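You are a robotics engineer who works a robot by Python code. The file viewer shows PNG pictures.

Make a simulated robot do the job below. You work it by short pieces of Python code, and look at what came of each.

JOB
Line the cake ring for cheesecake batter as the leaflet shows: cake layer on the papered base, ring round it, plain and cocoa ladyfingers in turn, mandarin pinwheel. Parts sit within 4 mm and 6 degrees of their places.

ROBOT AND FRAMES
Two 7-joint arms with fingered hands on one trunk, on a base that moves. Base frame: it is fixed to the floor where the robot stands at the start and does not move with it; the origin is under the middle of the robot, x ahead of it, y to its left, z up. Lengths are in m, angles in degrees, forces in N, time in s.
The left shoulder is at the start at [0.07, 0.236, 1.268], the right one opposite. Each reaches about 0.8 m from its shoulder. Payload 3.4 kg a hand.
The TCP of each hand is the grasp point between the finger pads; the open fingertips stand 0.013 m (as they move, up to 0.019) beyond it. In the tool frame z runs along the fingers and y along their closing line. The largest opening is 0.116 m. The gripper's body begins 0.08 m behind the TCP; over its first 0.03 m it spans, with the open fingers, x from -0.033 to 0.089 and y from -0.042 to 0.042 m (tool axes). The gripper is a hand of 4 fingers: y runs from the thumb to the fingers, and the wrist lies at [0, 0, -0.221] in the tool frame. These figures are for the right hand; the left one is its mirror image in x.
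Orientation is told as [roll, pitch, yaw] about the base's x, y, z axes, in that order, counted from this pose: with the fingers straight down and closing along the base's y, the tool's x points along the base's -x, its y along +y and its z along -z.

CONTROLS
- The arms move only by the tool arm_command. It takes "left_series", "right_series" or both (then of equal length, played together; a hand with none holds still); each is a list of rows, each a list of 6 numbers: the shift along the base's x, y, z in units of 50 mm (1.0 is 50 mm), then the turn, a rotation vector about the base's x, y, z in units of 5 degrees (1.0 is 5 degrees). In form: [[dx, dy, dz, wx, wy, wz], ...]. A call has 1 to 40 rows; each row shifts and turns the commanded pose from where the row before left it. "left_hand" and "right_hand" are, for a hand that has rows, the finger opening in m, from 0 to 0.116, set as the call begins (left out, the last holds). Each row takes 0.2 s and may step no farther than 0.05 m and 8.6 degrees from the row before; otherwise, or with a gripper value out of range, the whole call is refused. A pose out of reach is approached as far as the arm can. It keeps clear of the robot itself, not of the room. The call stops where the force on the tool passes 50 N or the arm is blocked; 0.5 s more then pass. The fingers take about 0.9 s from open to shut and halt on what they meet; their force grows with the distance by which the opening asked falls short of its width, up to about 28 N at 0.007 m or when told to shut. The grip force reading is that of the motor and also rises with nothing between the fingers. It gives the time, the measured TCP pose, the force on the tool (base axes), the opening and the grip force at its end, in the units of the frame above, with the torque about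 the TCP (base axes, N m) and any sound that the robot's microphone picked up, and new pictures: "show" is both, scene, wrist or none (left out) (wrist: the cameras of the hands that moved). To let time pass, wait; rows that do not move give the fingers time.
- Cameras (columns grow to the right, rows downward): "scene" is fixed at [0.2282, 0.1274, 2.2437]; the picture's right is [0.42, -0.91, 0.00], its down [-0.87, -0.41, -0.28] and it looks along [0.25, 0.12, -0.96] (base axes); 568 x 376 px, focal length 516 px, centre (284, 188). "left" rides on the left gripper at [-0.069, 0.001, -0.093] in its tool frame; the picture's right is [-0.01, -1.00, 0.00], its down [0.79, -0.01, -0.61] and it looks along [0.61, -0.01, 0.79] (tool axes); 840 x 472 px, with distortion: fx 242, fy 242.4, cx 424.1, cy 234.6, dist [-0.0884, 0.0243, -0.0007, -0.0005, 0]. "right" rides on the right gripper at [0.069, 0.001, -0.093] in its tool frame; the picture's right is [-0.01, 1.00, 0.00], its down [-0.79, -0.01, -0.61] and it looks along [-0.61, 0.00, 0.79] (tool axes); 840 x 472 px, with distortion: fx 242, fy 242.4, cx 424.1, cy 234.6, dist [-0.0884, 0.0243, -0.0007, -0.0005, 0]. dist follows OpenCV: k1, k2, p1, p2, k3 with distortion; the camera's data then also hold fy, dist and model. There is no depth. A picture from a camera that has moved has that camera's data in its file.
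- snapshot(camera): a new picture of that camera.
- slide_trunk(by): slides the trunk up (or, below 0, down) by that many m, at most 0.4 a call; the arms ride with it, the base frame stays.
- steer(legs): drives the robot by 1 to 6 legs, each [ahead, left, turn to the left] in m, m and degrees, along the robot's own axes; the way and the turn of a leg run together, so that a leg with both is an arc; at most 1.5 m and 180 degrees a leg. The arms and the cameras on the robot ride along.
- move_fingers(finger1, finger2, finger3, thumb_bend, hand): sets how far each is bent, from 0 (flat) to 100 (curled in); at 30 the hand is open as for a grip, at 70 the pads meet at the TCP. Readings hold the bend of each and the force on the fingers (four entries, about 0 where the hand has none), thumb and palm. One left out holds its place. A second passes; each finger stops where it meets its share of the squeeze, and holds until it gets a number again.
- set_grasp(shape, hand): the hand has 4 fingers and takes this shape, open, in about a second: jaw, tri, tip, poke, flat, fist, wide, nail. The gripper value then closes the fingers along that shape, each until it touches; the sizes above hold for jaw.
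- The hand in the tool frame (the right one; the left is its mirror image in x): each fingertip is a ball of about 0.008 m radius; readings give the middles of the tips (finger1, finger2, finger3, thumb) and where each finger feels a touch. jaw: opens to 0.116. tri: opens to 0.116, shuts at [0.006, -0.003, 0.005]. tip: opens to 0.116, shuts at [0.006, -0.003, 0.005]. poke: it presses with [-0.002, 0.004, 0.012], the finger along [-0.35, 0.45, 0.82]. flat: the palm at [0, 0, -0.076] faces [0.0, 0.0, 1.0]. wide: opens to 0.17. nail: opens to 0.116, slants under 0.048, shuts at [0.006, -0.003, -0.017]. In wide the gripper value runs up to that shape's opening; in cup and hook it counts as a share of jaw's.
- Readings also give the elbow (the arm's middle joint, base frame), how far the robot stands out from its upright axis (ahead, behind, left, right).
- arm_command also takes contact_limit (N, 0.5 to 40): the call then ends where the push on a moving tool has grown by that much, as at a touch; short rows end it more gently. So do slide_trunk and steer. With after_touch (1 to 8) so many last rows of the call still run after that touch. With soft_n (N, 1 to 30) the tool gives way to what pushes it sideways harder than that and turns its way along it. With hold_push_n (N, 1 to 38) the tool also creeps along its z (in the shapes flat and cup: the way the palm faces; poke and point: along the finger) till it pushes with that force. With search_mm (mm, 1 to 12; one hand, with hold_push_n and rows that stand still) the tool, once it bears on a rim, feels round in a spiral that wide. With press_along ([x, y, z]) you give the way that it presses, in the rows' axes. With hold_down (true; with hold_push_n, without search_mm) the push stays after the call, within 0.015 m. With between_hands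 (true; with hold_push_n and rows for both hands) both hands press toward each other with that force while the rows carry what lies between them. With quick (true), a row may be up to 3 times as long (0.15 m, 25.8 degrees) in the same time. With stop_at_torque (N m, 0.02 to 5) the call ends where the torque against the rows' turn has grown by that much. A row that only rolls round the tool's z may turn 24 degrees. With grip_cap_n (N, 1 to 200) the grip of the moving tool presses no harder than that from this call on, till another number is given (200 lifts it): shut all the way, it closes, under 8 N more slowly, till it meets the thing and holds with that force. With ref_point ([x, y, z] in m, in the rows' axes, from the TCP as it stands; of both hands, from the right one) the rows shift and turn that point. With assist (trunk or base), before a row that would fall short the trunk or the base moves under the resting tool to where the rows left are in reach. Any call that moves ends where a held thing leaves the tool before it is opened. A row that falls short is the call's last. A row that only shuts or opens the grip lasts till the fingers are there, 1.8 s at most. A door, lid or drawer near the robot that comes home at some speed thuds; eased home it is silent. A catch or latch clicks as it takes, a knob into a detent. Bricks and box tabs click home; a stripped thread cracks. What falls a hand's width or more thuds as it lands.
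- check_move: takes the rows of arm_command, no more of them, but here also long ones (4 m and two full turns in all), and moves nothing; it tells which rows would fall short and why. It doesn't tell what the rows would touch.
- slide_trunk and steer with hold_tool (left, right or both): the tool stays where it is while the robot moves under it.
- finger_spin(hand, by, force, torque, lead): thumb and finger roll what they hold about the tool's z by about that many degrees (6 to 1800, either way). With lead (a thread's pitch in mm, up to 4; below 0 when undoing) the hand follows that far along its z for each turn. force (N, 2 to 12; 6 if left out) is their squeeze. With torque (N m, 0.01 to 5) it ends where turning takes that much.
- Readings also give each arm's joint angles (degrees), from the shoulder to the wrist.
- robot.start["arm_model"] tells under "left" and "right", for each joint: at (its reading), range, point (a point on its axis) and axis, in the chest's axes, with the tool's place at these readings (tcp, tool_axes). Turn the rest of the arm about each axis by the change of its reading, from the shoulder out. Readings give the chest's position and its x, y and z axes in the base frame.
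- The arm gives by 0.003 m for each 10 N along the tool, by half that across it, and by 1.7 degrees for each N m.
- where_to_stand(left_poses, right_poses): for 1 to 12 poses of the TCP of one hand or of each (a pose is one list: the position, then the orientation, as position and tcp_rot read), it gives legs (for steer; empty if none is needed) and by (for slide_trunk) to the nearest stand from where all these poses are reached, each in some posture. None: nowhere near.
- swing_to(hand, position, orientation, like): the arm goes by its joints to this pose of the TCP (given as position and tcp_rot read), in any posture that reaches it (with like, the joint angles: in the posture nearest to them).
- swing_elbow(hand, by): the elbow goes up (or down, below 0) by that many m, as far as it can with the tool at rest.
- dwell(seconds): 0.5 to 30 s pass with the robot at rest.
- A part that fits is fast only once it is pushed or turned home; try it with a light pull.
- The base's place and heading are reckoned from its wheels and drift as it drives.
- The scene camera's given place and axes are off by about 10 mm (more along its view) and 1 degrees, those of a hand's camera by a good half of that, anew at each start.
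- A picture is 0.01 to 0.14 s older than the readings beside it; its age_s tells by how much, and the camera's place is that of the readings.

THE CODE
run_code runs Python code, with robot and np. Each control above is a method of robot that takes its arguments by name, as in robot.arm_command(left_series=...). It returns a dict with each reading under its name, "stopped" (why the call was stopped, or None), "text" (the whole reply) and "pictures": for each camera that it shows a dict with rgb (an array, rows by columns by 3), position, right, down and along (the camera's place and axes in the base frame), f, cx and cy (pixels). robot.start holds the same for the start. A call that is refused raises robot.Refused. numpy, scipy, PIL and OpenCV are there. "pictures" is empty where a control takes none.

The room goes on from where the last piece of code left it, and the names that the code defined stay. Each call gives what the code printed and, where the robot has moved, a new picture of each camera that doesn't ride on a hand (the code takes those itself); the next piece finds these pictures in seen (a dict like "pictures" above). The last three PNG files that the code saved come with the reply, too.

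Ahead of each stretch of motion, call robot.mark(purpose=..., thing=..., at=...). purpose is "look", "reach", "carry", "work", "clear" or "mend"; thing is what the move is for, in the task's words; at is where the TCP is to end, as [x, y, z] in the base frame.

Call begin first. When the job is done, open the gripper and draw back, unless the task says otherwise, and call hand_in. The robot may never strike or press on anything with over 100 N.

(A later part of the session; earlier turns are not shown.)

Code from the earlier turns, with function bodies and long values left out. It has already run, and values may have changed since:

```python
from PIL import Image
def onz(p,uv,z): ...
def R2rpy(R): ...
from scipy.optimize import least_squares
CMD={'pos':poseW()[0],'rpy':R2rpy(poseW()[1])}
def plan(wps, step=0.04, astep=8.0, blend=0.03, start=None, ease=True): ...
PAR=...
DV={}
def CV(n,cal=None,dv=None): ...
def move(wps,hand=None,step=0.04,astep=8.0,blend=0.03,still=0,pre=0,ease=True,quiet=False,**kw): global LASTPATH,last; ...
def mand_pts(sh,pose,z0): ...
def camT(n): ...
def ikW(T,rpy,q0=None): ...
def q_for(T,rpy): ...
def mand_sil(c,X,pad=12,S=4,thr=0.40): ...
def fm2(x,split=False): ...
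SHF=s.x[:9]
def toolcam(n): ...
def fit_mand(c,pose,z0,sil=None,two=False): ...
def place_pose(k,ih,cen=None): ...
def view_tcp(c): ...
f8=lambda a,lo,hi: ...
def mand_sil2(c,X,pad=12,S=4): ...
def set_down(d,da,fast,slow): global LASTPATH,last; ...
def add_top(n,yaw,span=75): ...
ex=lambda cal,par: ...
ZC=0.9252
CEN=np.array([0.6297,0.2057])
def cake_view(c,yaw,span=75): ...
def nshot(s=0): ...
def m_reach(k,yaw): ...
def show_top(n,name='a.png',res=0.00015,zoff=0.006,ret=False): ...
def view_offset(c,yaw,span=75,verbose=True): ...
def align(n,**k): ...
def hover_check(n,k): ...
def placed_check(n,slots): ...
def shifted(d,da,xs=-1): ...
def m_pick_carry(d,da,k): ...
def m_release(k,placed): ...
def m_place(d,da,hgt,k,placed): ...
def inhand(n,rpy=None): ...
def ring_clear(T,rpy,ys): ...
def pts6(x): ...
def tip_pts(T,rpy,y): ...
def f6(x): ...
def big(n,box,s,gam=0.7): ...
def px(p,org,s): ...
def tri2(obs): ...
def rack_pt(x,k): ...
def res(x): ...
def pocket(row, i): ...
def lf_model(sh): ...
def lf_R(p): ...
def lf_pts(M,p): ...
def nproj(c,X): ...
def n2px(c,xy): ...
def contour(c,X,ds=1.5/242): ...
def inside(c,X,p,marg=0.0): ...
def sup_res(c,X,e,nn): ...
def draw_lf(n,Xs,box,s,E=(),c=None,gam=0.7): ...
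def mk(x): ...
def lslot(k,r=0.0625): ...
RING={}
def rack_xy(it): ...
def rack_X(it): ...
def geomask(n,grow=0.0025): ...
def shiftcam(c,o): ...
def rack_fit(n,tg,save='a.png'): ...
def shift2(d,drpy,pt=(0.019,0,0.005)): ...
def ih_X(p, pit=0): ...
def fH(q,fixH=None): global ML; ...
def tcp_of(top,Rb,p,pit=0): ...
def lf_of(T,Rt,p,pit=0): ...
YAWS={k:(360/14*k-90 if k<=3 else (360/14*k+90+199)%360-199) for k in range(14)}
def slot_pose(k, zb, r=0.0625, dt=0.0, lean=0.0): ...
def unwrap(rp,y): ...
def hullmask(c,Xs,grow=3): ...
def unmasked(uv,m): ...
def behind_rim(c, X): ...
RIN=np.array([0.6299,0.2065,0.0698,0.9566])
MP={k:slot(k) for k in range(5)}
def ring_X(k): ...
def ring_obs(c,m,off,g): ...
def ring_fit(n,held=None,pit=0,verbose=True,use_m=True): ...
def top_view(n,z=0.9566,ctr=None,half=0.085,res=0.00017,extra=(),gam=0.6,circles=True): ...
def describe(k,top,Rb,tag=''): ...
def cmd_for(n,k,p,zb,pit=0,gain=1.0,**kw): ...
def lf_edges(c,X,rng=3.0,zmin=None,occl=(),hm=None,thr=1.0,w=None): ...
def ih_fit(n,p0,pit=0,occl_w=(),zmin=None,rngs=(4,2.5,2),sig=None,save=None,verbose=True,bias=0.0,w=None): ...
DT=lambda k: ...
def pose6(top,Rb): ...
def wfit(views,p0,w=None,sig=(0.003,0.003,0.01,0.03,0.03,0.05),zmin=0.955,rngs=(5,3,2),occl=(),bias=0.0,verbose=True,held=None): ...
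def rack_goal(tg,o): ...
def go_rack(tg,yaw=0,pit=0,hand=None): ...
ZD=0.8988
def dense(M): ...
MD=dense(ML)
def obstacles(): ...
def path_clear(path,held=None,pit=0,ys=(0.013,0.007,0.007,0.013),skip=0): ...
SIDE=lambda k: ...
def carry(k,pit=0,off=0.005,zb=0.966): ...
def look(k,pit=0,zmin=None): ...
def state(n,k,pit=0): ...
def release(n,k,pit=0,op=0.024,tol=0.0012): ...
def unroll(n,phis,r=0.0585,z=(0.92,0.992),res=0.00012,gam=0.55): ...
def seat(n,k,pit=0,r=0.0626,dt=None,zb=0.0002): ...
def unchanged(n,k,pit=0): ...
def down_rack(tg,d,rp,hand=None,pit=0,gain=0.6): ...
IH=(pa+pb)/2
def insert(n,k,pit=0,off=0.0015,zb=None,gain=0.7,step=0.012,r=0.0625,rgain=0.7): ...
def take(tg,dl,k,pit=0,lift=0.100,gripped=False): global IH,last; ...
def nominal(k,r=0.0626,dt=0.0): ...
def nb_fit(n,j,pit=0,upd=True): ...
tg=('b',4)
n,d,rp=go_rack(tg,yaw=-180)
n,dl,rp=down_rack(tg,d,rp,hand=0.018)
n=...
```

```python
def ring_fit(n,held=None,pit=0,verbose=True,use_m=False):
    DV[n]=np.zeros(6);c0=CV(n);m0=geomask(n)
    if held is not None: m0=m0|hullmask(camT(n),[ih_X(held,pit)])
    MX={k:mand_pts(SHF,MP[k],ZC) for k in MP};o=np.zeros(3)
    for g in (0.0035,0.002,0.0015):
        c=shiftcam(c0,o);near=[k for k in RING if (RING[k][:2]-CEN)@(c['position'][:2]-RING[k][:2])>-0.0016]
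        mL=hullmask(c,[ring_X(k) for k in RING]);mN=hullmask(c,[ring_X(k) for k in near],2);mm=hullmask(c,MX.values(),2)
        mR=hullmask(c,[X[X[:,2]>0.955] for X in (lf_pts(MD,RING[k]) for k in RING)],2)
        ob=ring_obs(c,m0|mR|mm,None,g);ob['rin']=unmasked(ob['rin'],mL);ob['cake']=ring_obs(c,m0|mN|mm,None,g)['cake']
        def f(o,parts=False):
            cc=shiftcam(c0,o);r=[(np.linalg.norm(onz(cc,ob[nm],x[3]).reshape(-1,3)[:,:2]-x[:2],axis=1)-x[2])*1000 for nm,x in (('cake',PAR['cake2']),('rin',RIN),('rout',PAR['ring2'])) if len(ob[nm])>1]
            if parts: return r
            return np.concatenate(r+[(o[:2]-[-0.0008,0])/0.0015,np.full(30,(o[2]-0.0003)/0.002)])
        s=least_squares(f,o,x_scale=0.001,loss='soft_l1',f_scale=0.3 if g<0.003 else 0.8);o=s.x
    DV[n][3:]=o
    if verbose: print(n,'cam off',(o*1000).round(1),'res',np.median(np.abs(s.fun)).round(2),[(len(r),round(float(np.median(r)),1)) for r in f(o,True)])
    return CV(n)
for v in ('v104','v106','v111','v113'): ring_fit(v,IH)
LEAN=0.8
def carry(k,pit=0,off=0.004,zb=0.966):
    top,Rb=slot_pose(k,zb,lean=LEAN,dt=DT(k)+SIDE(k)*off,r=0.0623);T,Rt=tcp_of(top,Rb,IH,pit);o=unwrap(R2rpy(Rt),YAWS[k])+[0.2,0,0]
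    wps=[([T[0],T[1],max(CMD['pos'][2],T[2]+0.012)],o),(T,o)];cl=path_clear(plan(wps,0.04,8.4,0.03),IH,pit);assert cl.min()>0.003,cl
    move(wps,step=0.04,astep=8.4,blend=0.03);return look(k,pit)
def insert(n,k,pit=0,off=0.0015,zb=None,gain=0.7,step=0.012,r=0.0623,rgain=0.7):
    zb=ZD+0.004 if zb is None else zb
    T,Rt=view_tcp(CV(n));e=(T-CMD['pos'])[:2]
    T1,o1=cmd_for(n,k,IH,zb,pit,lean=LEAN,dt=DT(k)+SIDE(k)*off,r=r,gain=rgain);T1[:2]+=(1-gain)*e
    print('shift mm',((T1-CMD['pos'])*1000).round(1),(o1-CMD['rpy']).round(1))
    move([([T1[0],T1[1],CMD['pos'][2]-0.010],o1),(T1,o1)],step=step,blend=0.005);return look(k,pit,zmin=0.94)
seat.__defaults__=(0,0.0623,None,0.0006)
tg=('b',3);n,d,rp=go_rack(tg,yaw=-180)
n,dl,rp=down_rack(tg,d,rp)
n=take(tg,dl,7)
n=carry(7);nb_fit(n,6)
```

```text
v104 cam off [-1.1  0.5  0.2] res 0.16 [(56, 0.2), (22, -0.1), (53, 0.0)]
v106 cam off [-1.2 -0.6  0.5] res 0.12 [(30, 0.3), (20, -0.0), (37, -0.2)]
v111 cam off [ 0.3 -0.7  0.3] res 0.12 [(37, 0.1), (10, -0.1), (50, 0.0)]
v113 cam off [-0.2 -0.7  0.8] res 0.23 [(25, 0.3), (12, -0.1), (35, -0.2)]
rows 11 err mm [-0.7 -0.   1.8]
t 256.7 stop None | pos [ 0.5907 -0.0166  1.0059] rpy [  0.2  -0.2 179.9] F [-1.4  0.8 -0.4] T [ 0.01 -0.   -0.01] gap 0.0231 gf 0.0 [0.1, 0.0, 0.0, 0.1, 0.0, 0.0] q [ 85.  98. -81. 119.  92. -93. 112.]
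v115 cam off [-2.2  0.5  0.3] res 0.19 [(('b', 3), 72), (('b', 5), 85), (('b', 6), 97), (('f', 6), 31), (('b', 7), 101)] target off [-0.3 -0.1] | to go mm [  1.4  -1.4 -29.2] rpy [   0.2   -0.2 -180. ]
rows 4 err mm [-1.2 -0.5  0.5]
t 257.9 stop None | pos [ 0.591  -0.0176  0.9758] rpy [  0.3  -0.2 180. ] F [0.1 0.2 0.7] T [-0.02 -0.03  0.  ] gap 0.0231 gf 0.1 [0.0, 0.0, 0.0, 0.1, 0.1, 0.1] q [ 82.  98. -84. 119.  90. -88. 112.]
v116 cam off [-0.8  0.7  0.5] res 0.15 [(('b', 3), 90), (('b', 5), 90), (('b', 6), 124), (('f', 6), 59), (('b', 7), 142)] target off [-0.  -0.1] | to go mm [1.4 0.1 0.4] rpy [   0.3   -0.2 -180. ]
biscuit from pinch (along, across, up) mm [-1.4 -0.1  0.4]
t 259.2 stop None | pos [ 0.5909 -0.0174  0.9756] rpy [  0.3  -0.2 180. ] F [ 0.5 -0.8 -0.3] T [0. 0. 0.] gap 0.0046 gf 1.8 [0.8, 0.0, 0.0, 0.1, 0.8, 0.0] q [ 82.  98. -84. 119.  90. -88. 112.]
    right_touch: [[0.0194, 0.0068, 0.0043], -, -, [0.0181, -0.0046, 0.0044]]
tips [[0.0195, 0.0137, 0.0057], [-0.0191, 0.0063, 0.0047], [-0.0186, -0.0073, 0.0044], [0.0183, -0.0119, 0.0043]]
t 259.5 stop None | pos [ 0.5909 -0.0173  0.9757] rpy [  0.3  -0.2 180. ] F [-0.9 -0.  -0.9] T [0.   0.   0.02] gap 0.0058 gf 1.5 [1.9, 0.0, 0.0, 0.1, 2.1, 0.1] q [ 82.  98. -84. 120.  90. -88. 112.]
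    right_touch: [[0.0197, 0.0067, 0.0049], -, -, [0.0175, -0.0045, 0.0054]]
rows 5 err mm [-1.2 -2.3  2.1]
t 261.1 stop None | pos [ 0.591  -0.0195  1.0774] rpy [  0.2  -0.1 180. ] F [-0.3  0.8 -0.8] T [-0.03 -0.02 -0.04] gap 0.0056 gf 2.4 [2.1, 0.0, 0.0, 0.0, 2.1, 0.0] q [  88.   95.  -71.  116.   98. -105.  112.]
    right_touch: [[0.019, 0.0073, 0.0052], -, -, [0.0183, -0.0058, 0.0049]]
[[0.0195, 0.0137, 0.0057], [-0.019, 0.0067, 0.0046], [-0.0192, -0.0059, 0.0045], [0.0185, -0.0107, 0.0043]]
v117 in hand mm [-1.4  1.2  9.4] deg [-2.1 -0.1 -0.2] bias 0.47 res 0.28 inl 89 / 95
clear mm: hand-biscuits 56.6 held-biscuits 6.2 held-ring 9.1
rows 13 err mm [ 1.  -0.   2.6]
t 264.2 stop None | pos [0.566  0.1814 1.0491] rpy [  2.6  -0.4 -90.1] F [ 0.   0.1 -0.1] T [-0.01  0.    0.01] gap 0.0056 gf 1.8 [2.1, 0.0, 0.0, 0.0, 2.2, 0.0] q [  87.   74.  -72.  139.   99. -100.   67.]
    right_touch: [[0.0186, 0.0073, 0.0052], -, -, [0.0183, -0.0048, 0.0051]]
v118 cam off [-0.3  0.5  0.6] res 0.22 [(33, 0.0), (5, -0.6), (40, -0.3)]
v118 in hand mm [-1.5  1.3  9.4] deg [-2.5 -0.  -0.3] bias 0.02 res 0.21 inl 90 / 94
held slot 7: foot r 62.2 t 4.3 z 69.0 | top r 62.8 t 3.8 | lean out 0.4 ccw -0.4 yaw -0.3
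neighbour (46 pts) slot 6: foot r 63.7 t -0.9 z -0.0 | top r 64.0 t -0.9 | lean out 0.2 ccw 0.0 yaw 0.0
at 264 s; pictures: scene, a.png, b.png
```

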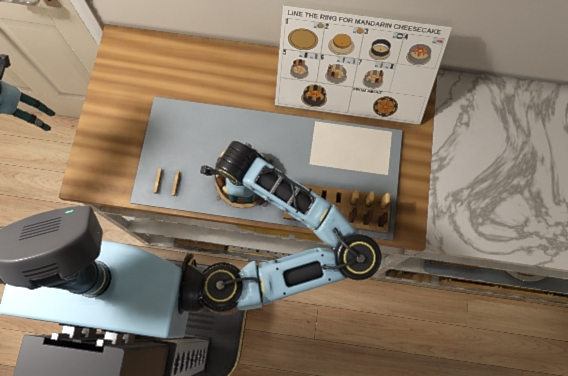

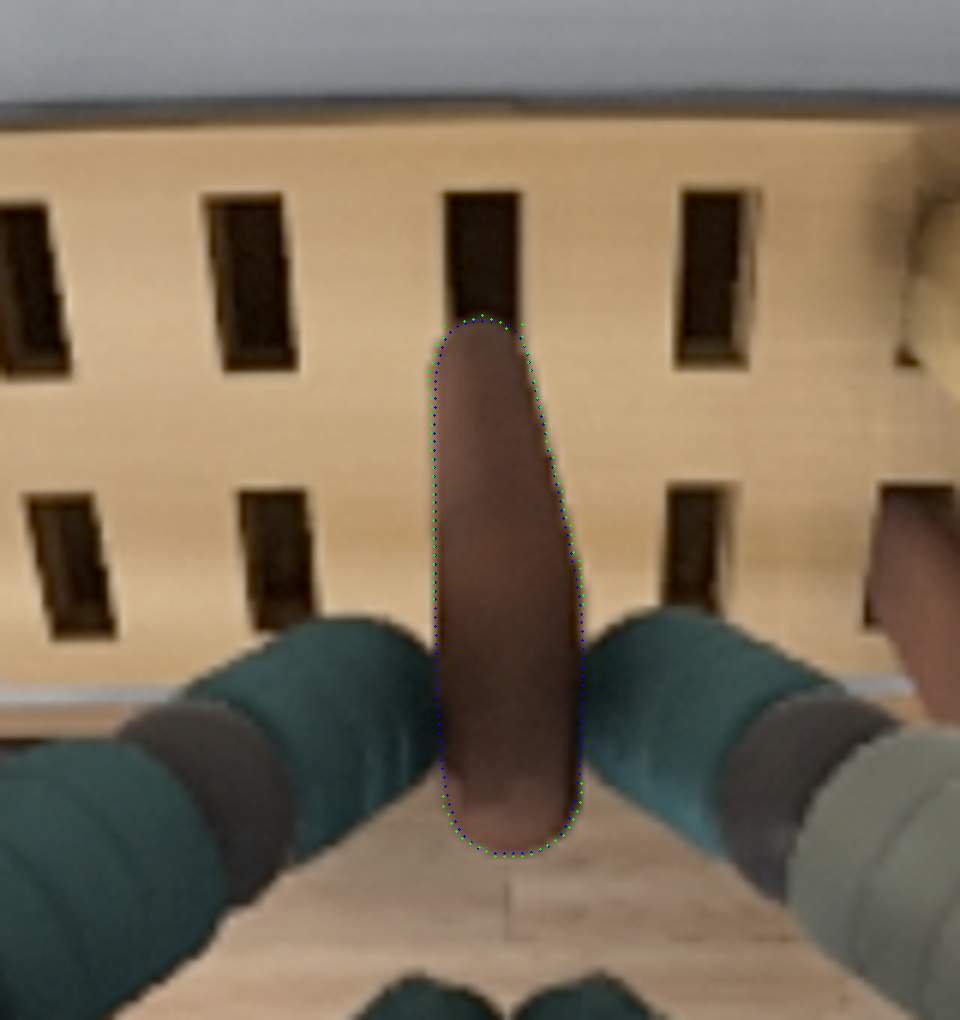

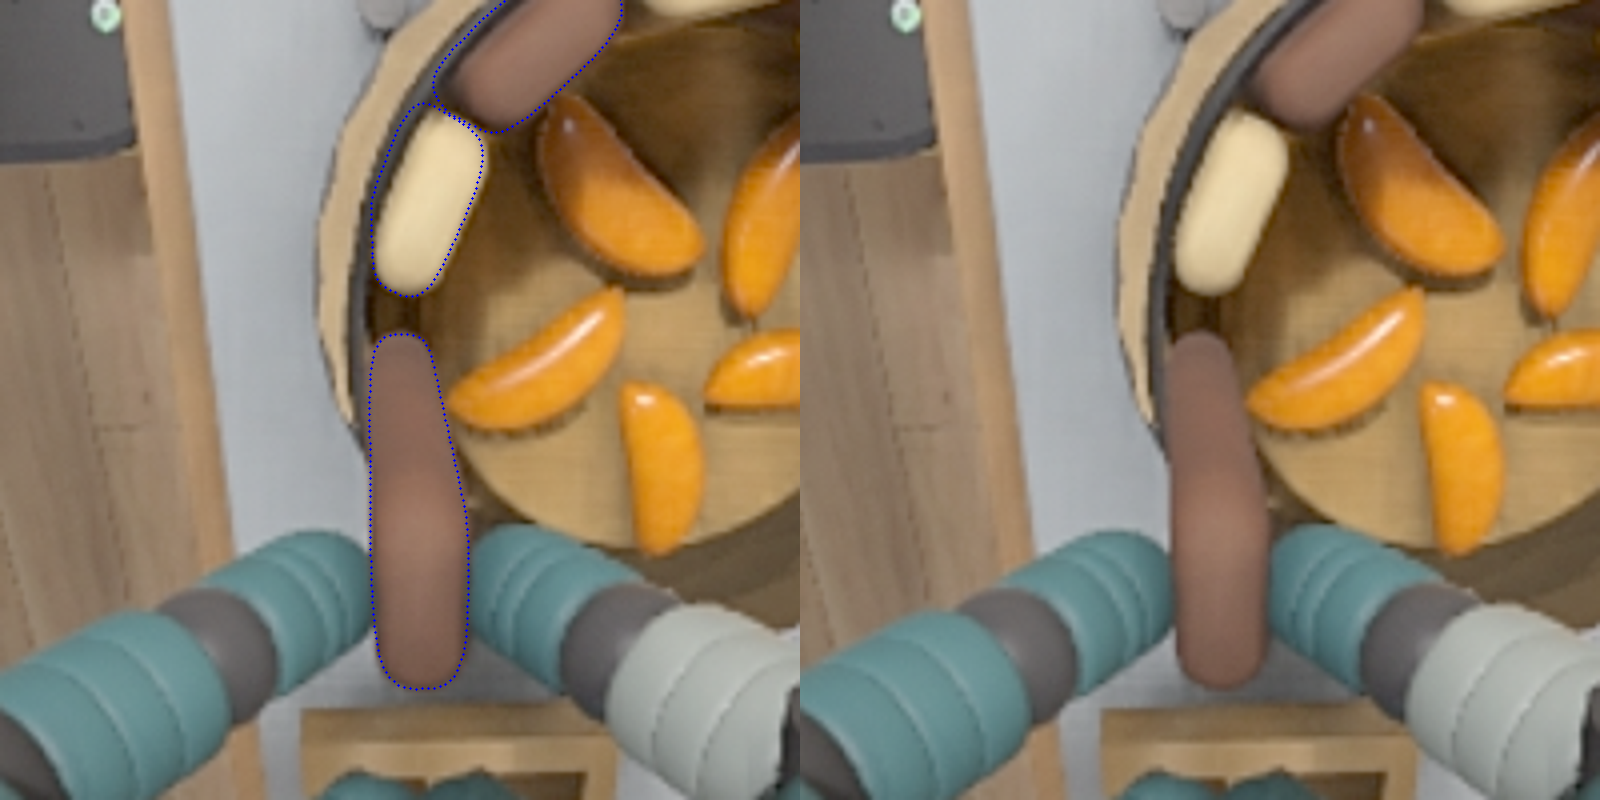

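```python
IH[3]=np.radians(-2.25)
n=insert(n,7)
if unchanged(n,7):
    n=seat(n,7);n=release(n,7)
```

```text
shift mm [ -0.2   2.6 -65.1] [0.4 0.3 0.2]
rows 7 err mm [0.6 0.7 1.6]
t 266.0 stop None | pos [0.5654 0.1847 0.983 ] rpy [  3.    0.3 -89.4] F [ 0.5 -1.3  0.1] T [ 0.02  0.01 -0.01] gap 0.0056 gf 1.7 [2.1, 0.0, 0.0, 0.0, 2.2, 0.0] q [ 78.  75. -78. 142.  85. -91.  66.]
    right_touch: [[0.0197, 0.0067, 0.0047], -, -, [0.0179, -0.0054, 0.0047]]
v119 cam off [-0.5  0.7  0.1] res 0.11 [(17, 0.3), (10, 0.2), (28, 0.1)]
v119 in hand mm [-1.3  1.1  9.4] deg [-2.3 -0.1 -0.5] bias 0.01 res 0.22 inl 35 / 44
held slot 7: foot r 62.5 t 0.6 z 4.3 | top r 63.8 t 0.9 | lean out 0.9 ccw 0.2 yaw 0.2
in-hand change mm [ 0.1 -0. ]
shift mm [ 0.2  0.7 -3.7]
rows 3 err mm [0.7 1.1 2. ]
t 267.0 stop None | pos [0.5657 0.1858 0.9797] rpy [  3.2   0.2 -89.5] F [-1.4  0.2  0.6] T [-0.04 -0.02 -0.01] gap 0.0057 gf 1.6 [2.7, 0.1, 0.0, 0.0, 2.6, 0.0] q [ 78.  75. -78. 142.  85. -91.  66.]
    right_touch: [[0.0194, 0.0075, 0.0052], -, -, [0.0195, -0.0056, 0.0045]]
v120 cam off [-1.   0.8  0.4] res 0.06 [(19, 0.3), (6, 0.1), (25, -0.1)]
v120 in hand mm [-1.4  1.   9.4] deg [-2.4 -0.1 -0.5] bias 0.01 res 0.36 inl 30 / 41
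held slot 7: foot r 62.2 t 0.4 z 1.0 | top r 63.6 t 0.7 | lean out 0.9 ccw 0.2 yaw 0.3
t 268.1 stop None | pos [0.5656 0.186  0.9798] rpy [  3.2   0.3 -89.5] F [-0.3 -0.1 -0.7] T [0.01 0.01 0.01] gap 0.0229 gf 0.1 [0.1, 0.1, 0.0, 0.1, 0.0, 0.1] q [ 78.  75. -78. 142.  85. -91.  66.]
tips [[0.019, 0.0209, 0.0049], [-0.0186, 0.0183, 0.0043], [-0.0199, -0.0198, 0.0048], [0.0183, -0.0197, 0.0053]]
v121 cam off [-1.   0.8  0.4] res 0.09 [(21, 0.1), (10, 0.0), (31, -0.1)]
top [0.5654 0.2044 0.9838] res 0.42 inl 54 / 71
stands slot 7: foot r 62.9 t 1.1 z 0.0 | top r 64.3 t 1.3 | lean out 0.9 ccw 0.2 yaw 0.4
at 268 s; pictures: scene, b.png, c.png
```

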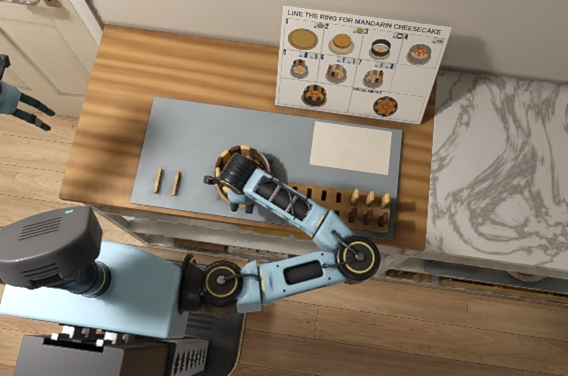

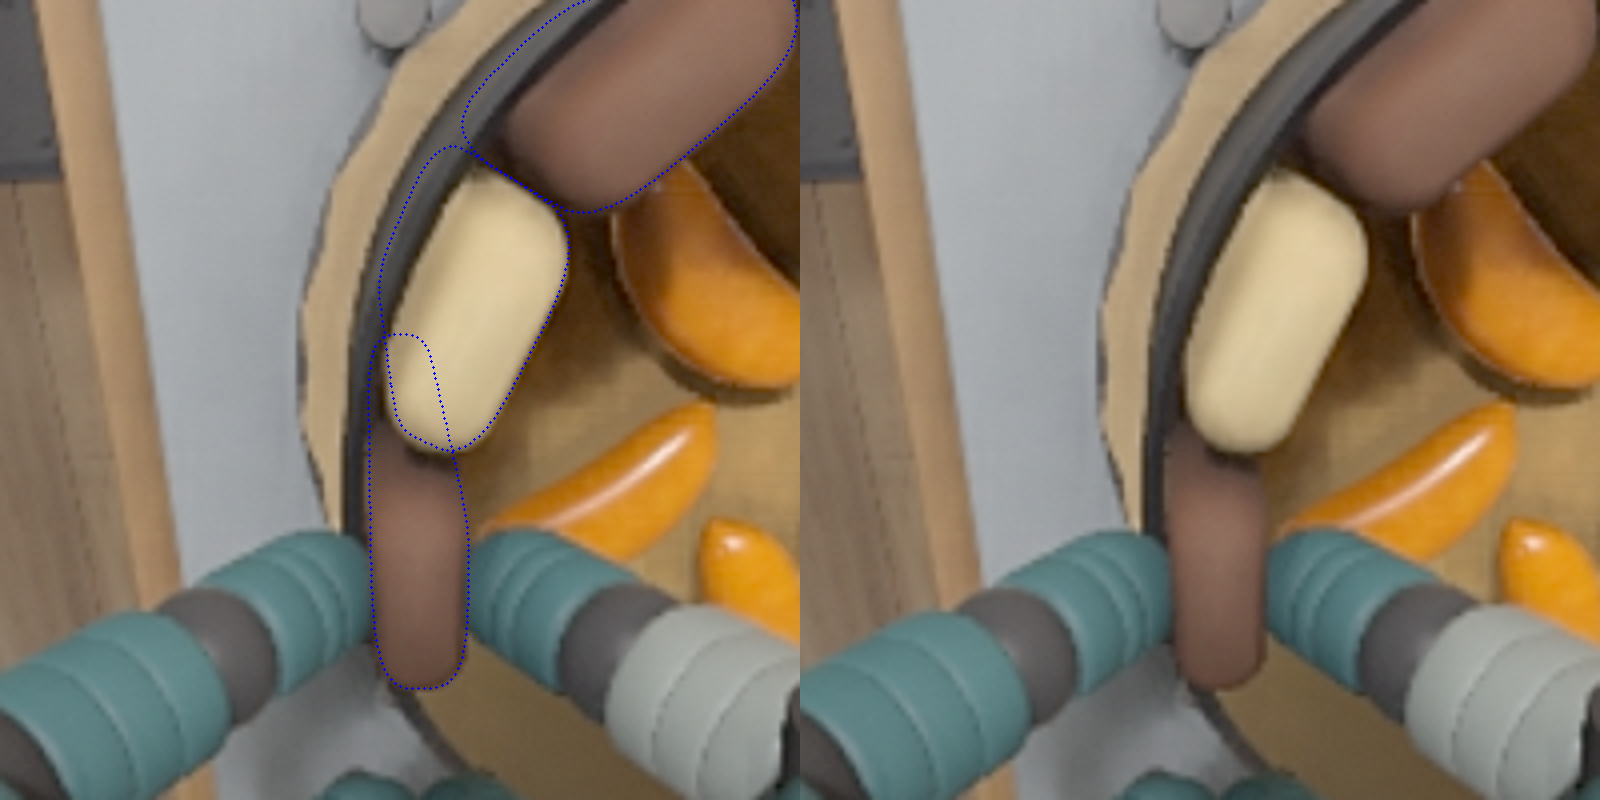

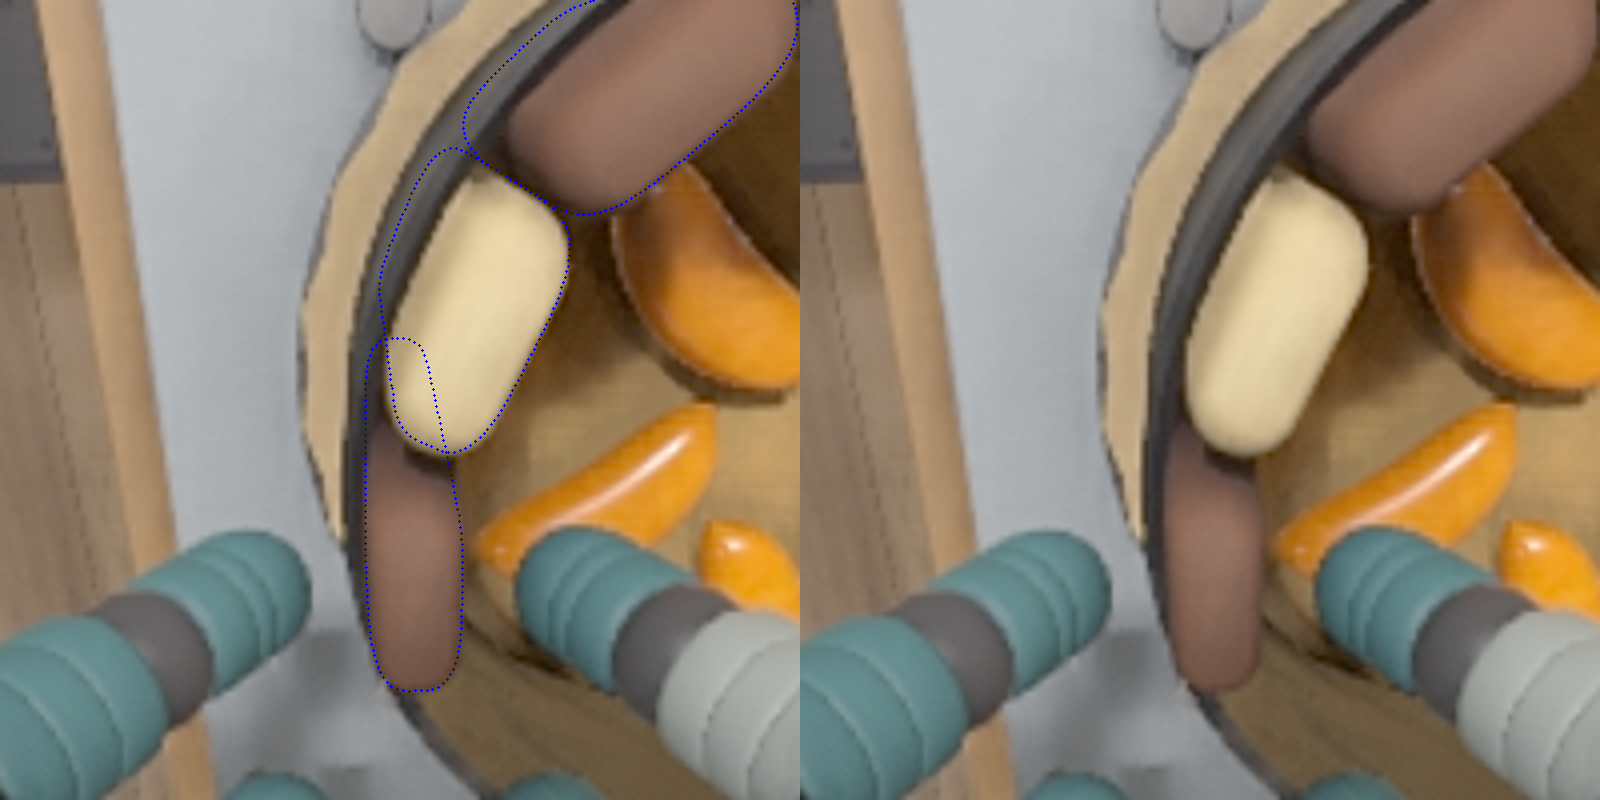

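```python
tg=('b',5);n,d,rp=go_rack(tg,yaw=0)
n,dl,rp=down_rack(tg,d,rp,hand=0.019)
n=take(tg,dl,8)
n=carry(8);nb_fit(n,7)
```

```text
rows 13 err mm [-0.9  1.1  1.7]
t 271.3 stop None | pos [ 0.6283 -0.0968  1.0058] rpy [ 0.5  0.3 -0.3] F [-1.   0.4 -0.3] T [ 0.02  0.02 -0.01] gap 0.0231 gf 0.0 [0.0, 0.1, 0.1, 0.1, 0.0, 0.0] q [ 74.  93. -71.  99.  92. -93. -84.]
v122 cam off [-1.1 -0.7 -0.1] res 0.31 [(('f', 5), 90), (('f', 6), 90), (('b', 5), 72), (('b', 6), 36), (('f', 7), 104), (('b', 7), 83)] target off [-0.2 -0. ] | to go mm [  2.3  -0.8 -28.7] rpy [ 0.4  0.2 -0.1]
rows 4 err mm [-1.1 -1.2  0.4]
t 272.5 stop None | pos [ 0.6295 -0.0999  0.9762] rpy [-0.1  0.2 -0.3] F [-0.1  1.2  0. ] T [-0.04 -0.01  0.02] gap 0.0167 gf 0.1 [0.0, 0.0, 0.1, 0.0, 0.0, 0.0] q [ 71.  93. -73.  98.  90. -88. -84.]
v123 cam off [-0.   0.2  1.4] res 0.25 [(('f', 5), 123), (('f', 6), 119), (('b', 5), 69), (('b', 6), 40), (('f', 7), 158), (('b', 7), 79)] target off [-0.1 -0.2] | to go mm [ 0.2  1.  -0. ] rpy [-0.2  0.1 -0.2]
biscuit from pinch (along, across, up) mm [ 0.2  1.  -0. ]
t 273.8 stop None | pos [ 0.6294 -0.0998  0.9763] rpy [-0.1  0.1 -0.3] F [-0.1  0.9  0. ] T [-0.03  0.01 -0.03] gap 0.0054 gf 1.4 [1.4, 0.0, 0.0, 0.0, 1.2, 0.0] q [ 71.  93. -73.  98.  90. -88. -84.]
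    right_touch: [[0.0201, 0.0071, 0.0045], -, -, [0.0189, -0.0053, 0.0053]]
tips [[0.0194, 0.014, 0.0045], [-0.0193, 0.0069, 0.0049], [-0.0186, -0.0073, 0.0052], [0.0178, -0.0121, 0.0043]]
rows 5 err mm [-2.  -0.3  2.1]
t 275.4 stop None | pos [ 0.6286 -0.099   1.0779] rpy [-0.1  0.2 -0.3] F [-0.5 -0.2 -0.4] T [-0.   -0.01  0.01] gap 0.0057 gf 1.9 [1.5, 0.1, 0.1, 0.0, 1.5, 0.0] q [  78.   90.  -62.   96.   92. -106.  -84.]
    right_touch: [[0.0198, 0.0065, 0.0041], -, -, [0.0186, -0.0056, 0.0041]]
[[0.0188, 0.0131, 0.0041], [-0.0193, 0.0069, 0.0049], [-0.0186, -0.0073, 0.0052], [0.0178, -0.0121, 0.0043]]
v124 in hand mm [0.2 0.9 9. ] deg [-0.8 -0.2 -0.7] bias 0.59 res 0.27 inl 92 / 97
clear mm: hand-biscuits 55.6 held-biscuits 4.3 held-ring 9.0
rows 10 err mm [0.2 1.5 1.8]
t 278.0 stop None | pos [0.5819 0.159  1.0487] rpy [  1.5   0.  -63.5] F [-0.2  0.1  0.1] T [-0.01  0.03  0.02] gap 0.0057 gf 2.1 [1.4, 0.1, 0.1, 0.0, 1.4, 0.0] q [  80.   76.  -64.  135.   98. -101.   33.]
    right_touch: [[0.0193, 0.0066, 0.0038], -, -, [0.0196, -0.0053, 0.0037]]
v125 cam off [0.8 0.5 0.4] res 0.06 [(22, 0.1), (33, -0.0)]
v125 in hand mm [-0.4  1.1  9. ] deg [-0.9 -0.6  0.1] bias 0.42 res 0.21 inl 80 / 88
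held slot 8: foot r 62.0 t 2.8 z 69.4 | top r 63.0 t 2.7 | lean out 0.7 ccw -0.1 yaw -0.1
neighbour (39 pts) slot 7: foot r 62.9 t 0.8 z 0.0 | top r 64.3 t 1.1 | lean out 0.9 ccw 0.2 yaw -0.5
at 278 s; pictures: scene, a.png, b.png
```

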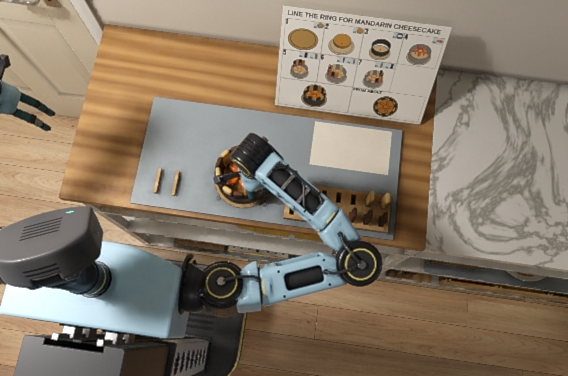

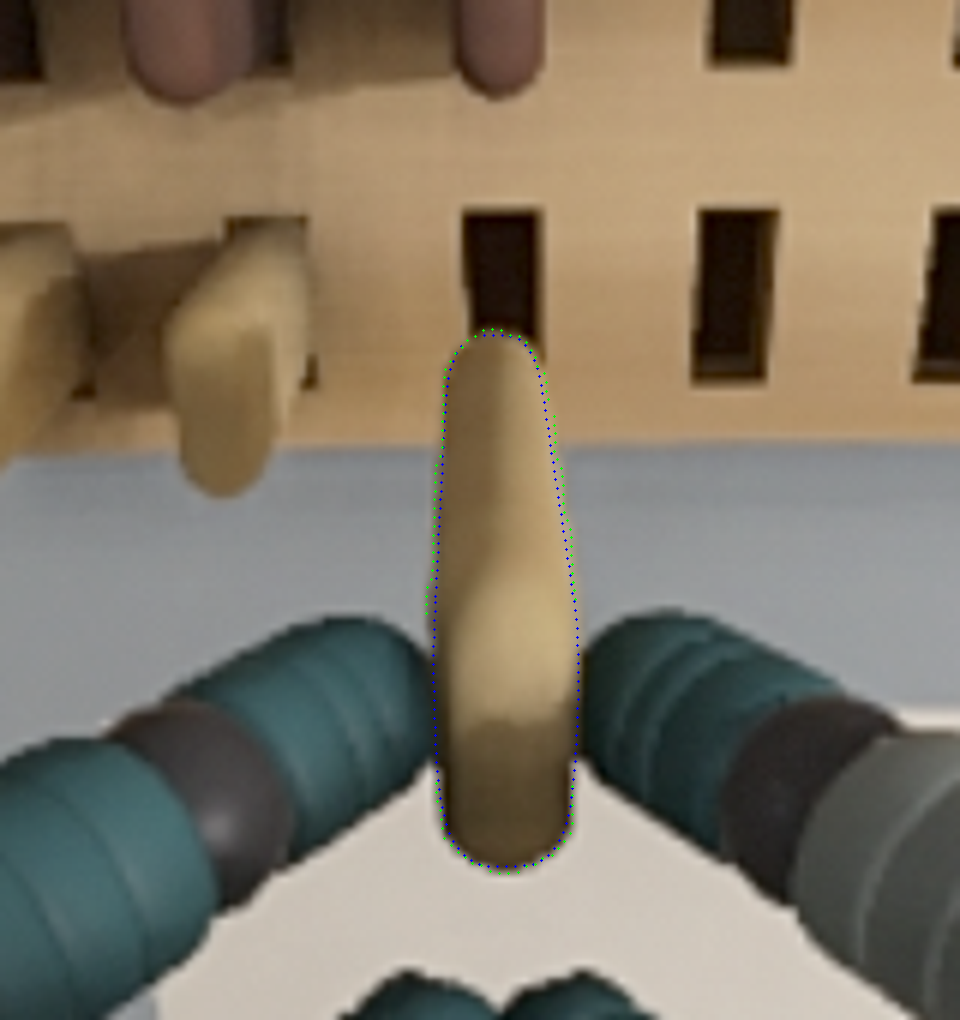

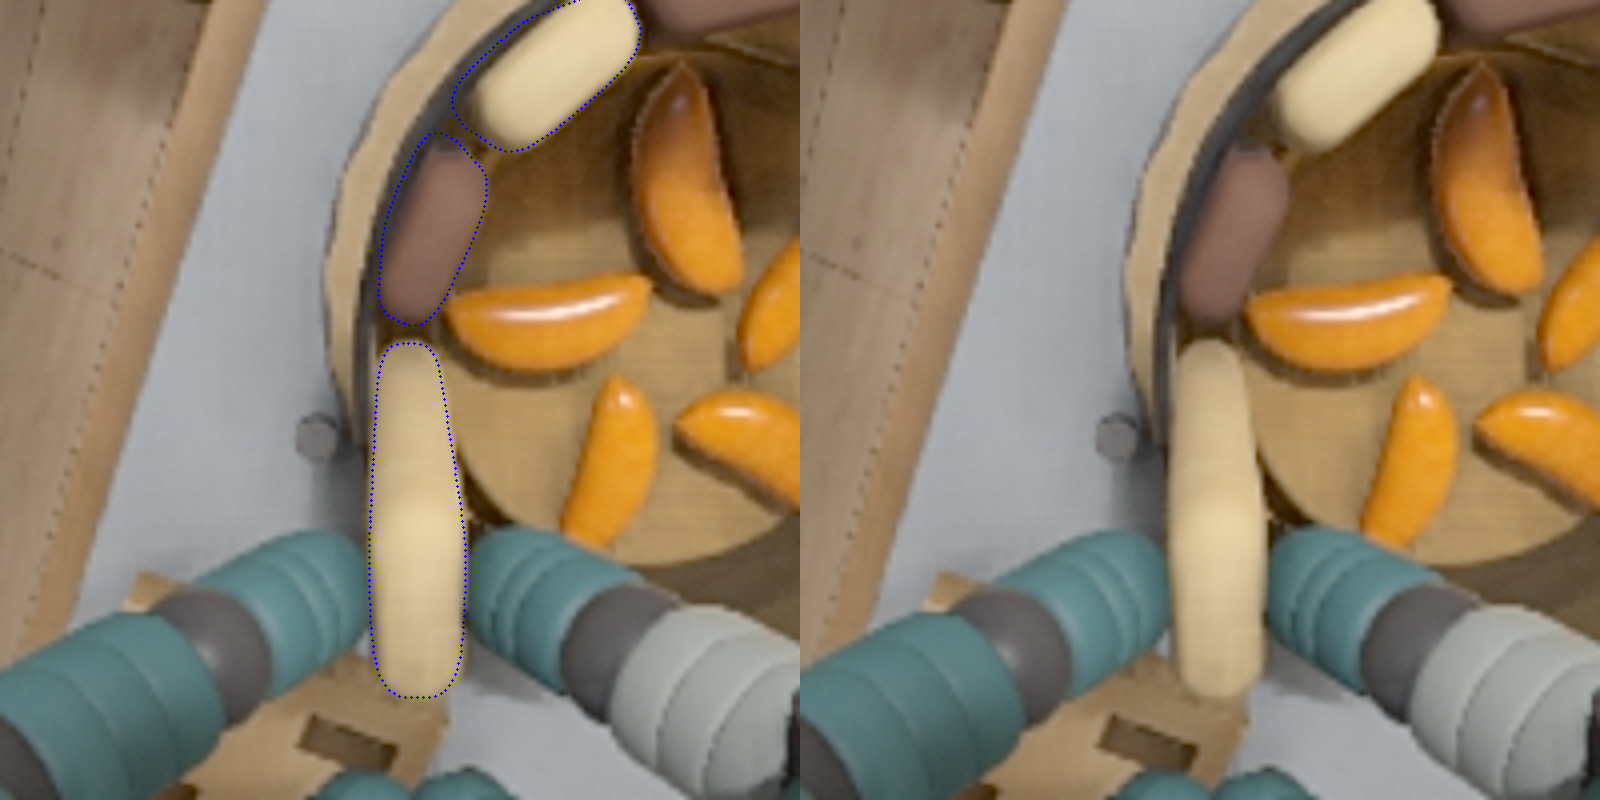

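```python
DTS={8:0.0002}
DT=lambda k:DTS.get(k,0.0006-0.0001*k)
n=insert(n,8,off=0.0016)
if unchanged(n,8):
    n=seat(n,8);n=release(n,8)
```

```text
shift mm [ -0.8   1.  -65.5] [0.1 0.1 0. ]
rows 7 err mm [-1.5  0.4  2.7]
t 279.8 stop None | pos [0.5795 0.1589 0.9842] rpy [  1.5   0.2 -63.5] F [ 0.1  0.5 -0.7] T [-0.06 -0.02 -0.01] gap 0.0057 gf 2.3 [1.5, 0.1, 0.0, 0.0, 1.3, 0.0] q [ 71.  78. -70. 137.  88. -92.  32.]
    right_touch: [[0.0174, 0.0074, 0.004], -, -, [0.0194, -0.005, 0.0035]]
v126 cam off [-1.2  0.8  0.4] res 0.03 [(8, 0.2), (3, 0.4), (14, -0.2)]
v126 in hand mm [0.1 1.  9. ] deg [-0.8 -0.2 -0.5] bias 0.48 res 0.24 inl 45 / 51
held slot 8: foot r 63.2 t 1.0 z 4.2 | top r 64.2 t 1.0 | lean out 0.6 ccw -0.0 yaw 0.0
in-hand change mm [-0.   0.2]
shift mm [ 0.5  1.1 -3.6]
rows 3 err mm [-1.2  1.3  1.4]
t 280.8 stop None | pos [0.5802 0.161  0.9792] rpy [  1.5   0.1 -63.6] F [-0.1 -0.5 -0.1] T [ 0.02 -0.02 -0.01] gap 0.0057 gf 1.9 [1.3, 0.0, 0.0, 0.0, 1.4, 0.0] q [ 70.  78. -70. 137.  87. -92.  32.]
    right_touch: [[0.0189, 0.0074, 0.0037], -, -, [0.019, -0.0042, 0.0039]]
v127 cam off [ 1.1 -1.   0.6] res 0.15 [(10, -0.2), (3, -0.1), (12, -0.3)]
v127 in hand mm [0.1 1.  9. ] deg [-1.  -0.2 -0.6] bias 0.48 res 0.2 inl 39 / 44
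held slot 8: foot r 62.6 t 0.5 z -0.4 | top r 63.5 t 0.3 | lean out 0.6 ccw -0.1 yaw -0.0
t 281.9 stop None | pos [0.5801 0.161  0.9791] rpy [  1.6   0.2 -63.6] F [1.4 0.7 0. ] T [-0.01 -0.01 -0.02] gap 0.0238 gf 0.1 [0.0, 0.1, 0.1, 0.0, 0.0, 0.0] q [ 70.  78. -70. 137.  87. -92.  32.]
tips [[0.0185, 0.0201, 0.0052], [-0.0182, 0.0184, 0.0054], [-0.019, -0.0198, 0.0051], [0.0182, -0.0198, 0.0032]]
v128 cam off [ 0.8 -0.9  0.5] res 0.09 [(19, -0.1), (6, -0.2), (15, -0.1)]
top [0.5721 0.1787 0.9838] res 0.33 inl 63 / 74
stands slot 8: foot r 62.6 t -0.5 z -0.0 | top r 63.6 t -0.6 | lean out 0.7 ccw -0.1 yaw 0.2
at 282 s; pictures: scene, b.png, c.png
```

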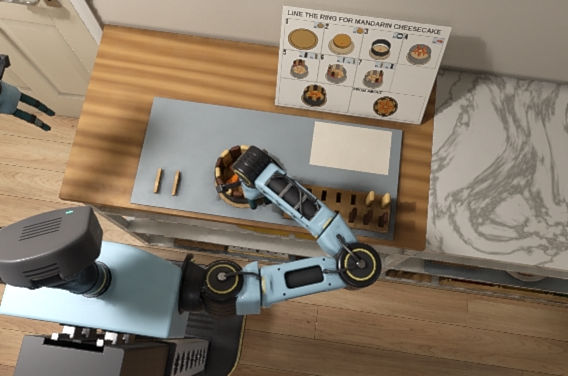

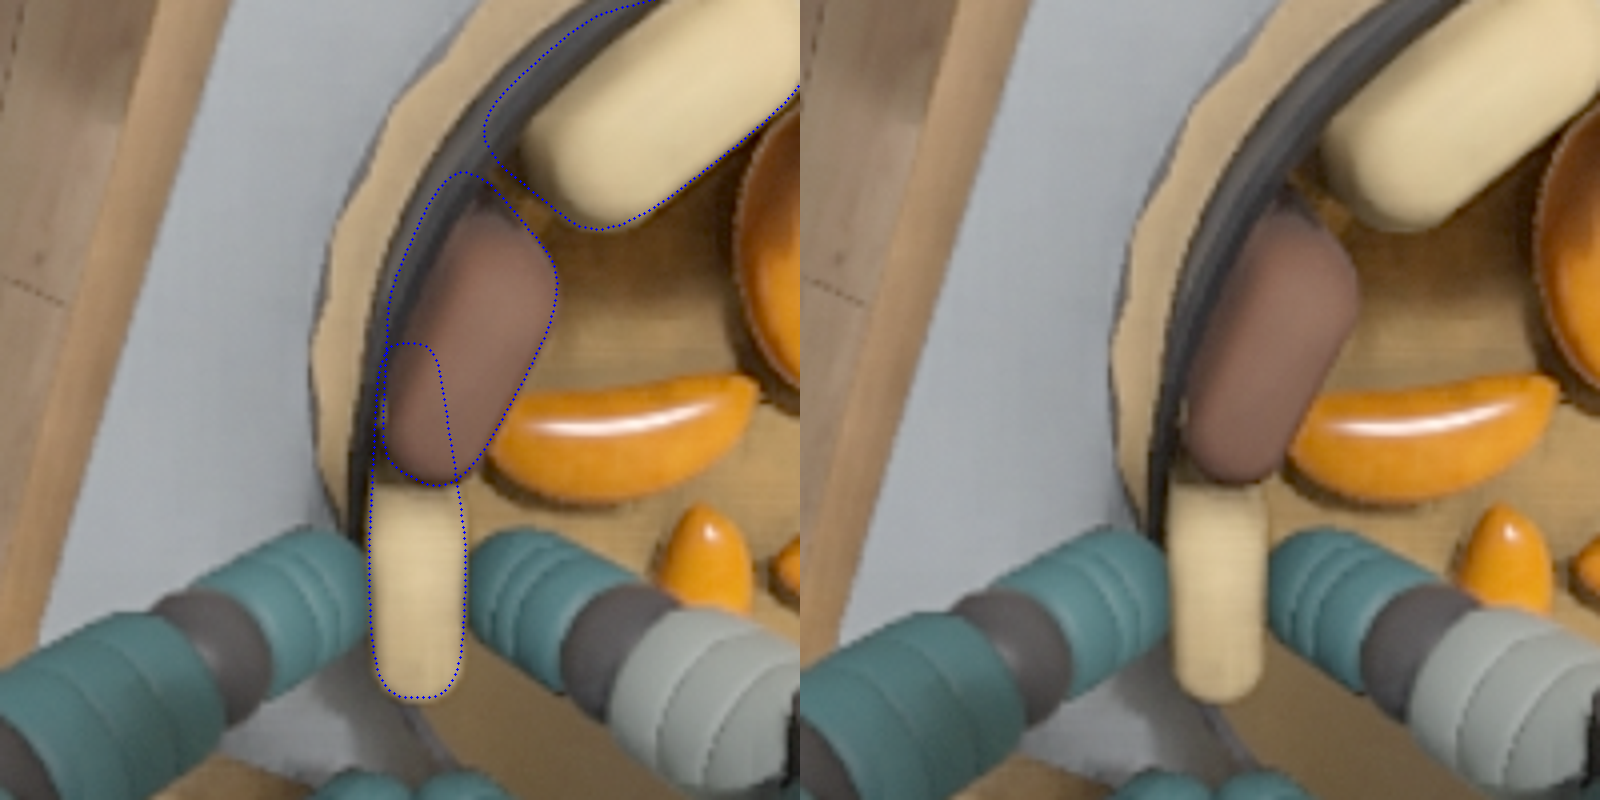

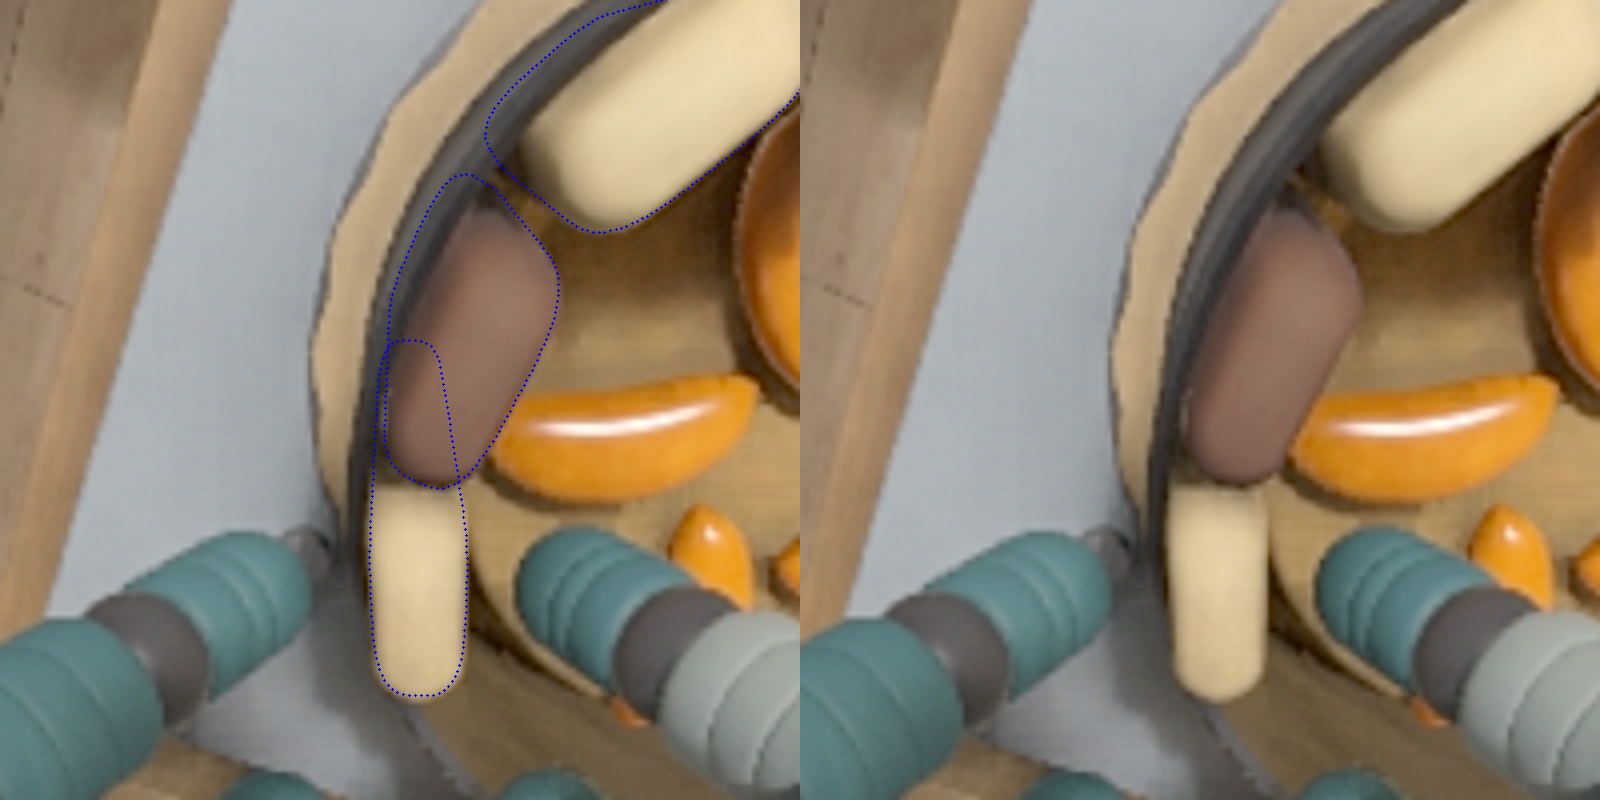

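```python
def ring_fit(n,held=None,pit=0,verbose=True,skip=()):
    DV[n]=np.zeros(6);c0=CV(n);m0=geomask(n)
    if held is not None: m0=m0|hullmask(camT(n),[ih_X(held,pit)])
    MX={k:mand_pts(SHF,MP[k],ZC) for k in MP};o=np.zeros(3);LX={k:ring_X(k) for k in RING}
    od=sorted(RING,key=lambda k:np.linalg.norm(RING[k][:2]-c0['position'][:2]))
    for g in (0.0035,0.002,0.0015):
        c=shiftcam(c0,o);near=[k for k in RING if (RING[k][:2]-CEN)@(c['position'][:2]-RING[k][:2])>-0.0016]
        mL=hullmask(c,LX.values());mN=hullmask(c,[LX[k] for k in near],2);mm=hullmask(c,MX.values(),2)
        mR=hullmask(c,[X[X[:,2]>0.955] for X in (lf_pts(MD,RING[k]) for k in RING)],1)
        ob=ring_obs(c,m0|mR|mm,None,g);ob['rin']=unmasked(ob['rin'],mL);ob['cake']=ring_obs(c,m0|mN|mm,None,g)['cake'];E=[]
        for j,k in enumerate(od):
            if k in skip or ((LX[k]-c['position'])@c['along']).min()<0.02: continue
            e,nn=lf_edges(c,LX[k],rng=g*1300,zmin=0.974,hm=m0,thr=0.8,occl=[LX[q] for q in od[:j] if (q-k)%14 in (1,13)])
            if len(e)>8: E.append((k,e,nn))
        def f(o,parts=False):
            cc=shiftcam(c0,o);r=[(np.linalg.norm(onz(cc,ob[nm],x[3]).reshape(-1,3)[:,:2]-x[:2],axis=1)-x[2])*1000 for nm,x in (('cake',PAR['cake2']),('rin',RIN),('rout',PAR['ring2'])) if len(ob[nm])>1]
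            if parts: return r
            r+=[0.2*(sup_res(cc,LX[k],e,nn)+0.3) for k,e,nn in E]
            return np.concatenate(r+[(o[:2]-[-0.0008,0])/0.0015,np.full(30,(o[2]-0.0003)/0.002)])
        s=least_squares(f,o,x_scale=0.001,loss='soft_l1',f_scale=0.25 if g<0.003 else 0.8);o=s.x
    DV[n][3:]=o
    if verbose: print(n,'cam off',(o*1000).round(1),'res',np.median(np.abs(s.fun)).round(2),[(len(r),round(float(np.median(r)),1)) for r in f(o,True)],sum(len(e) for k,e,nn in E))
    return CV(n)
sv=RING.pop(8)
for v in ('v125','v126','v127'):
    c=ring_fit(v,IH);describe(8,*lf_of(*view_tcp(c),IH))
RING[8]=sv;c=ring_fit('v128',skip=(8,))
Image.fromarray(draw_lf('v128',[ring_X(k) for k in RING],(330,0,780,300),3,gam=0.6)).save('a.png')
```

```text
v125 cam off [0.8 0.5 0.3] res 0.09 [(22, 0.1), (37, -0.1)] 337
 slot 8: foot r 61.9 t 2.8 z 69.4 | top r 63.0 t 2.7 | lean out 0.7 ccw -0.1 yaw -0.1
v126 cam off [-1.1  1.   0.2] res 0.12 [(8, 0.1), (3, 0.2), (17, -0.1)] 475
 slot 8: foot r 63.1 t 0.9 z 4.1 | top r 64.0 t 0.9 | lean out 0.6 ccw -0.0 yaw 0.0
v127 cam off [ 1.  -0.7  0.9] res 0.11 [(8, 0.1), (3, -0.2), (16, -0.3)] 498
 slot 8: foot r 62.5 t 0.2 z -0.1 | top r 63.4 t -0.0 | lean out 0.6 ccw -0.1 yaw -0.0
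v128 cam off [ 0.9 -0.7  0.9] res 0.11 [(17, 0.1), (6, -0.3), (19, -0.1)] 511
at 282 s; pictures: a.png
```

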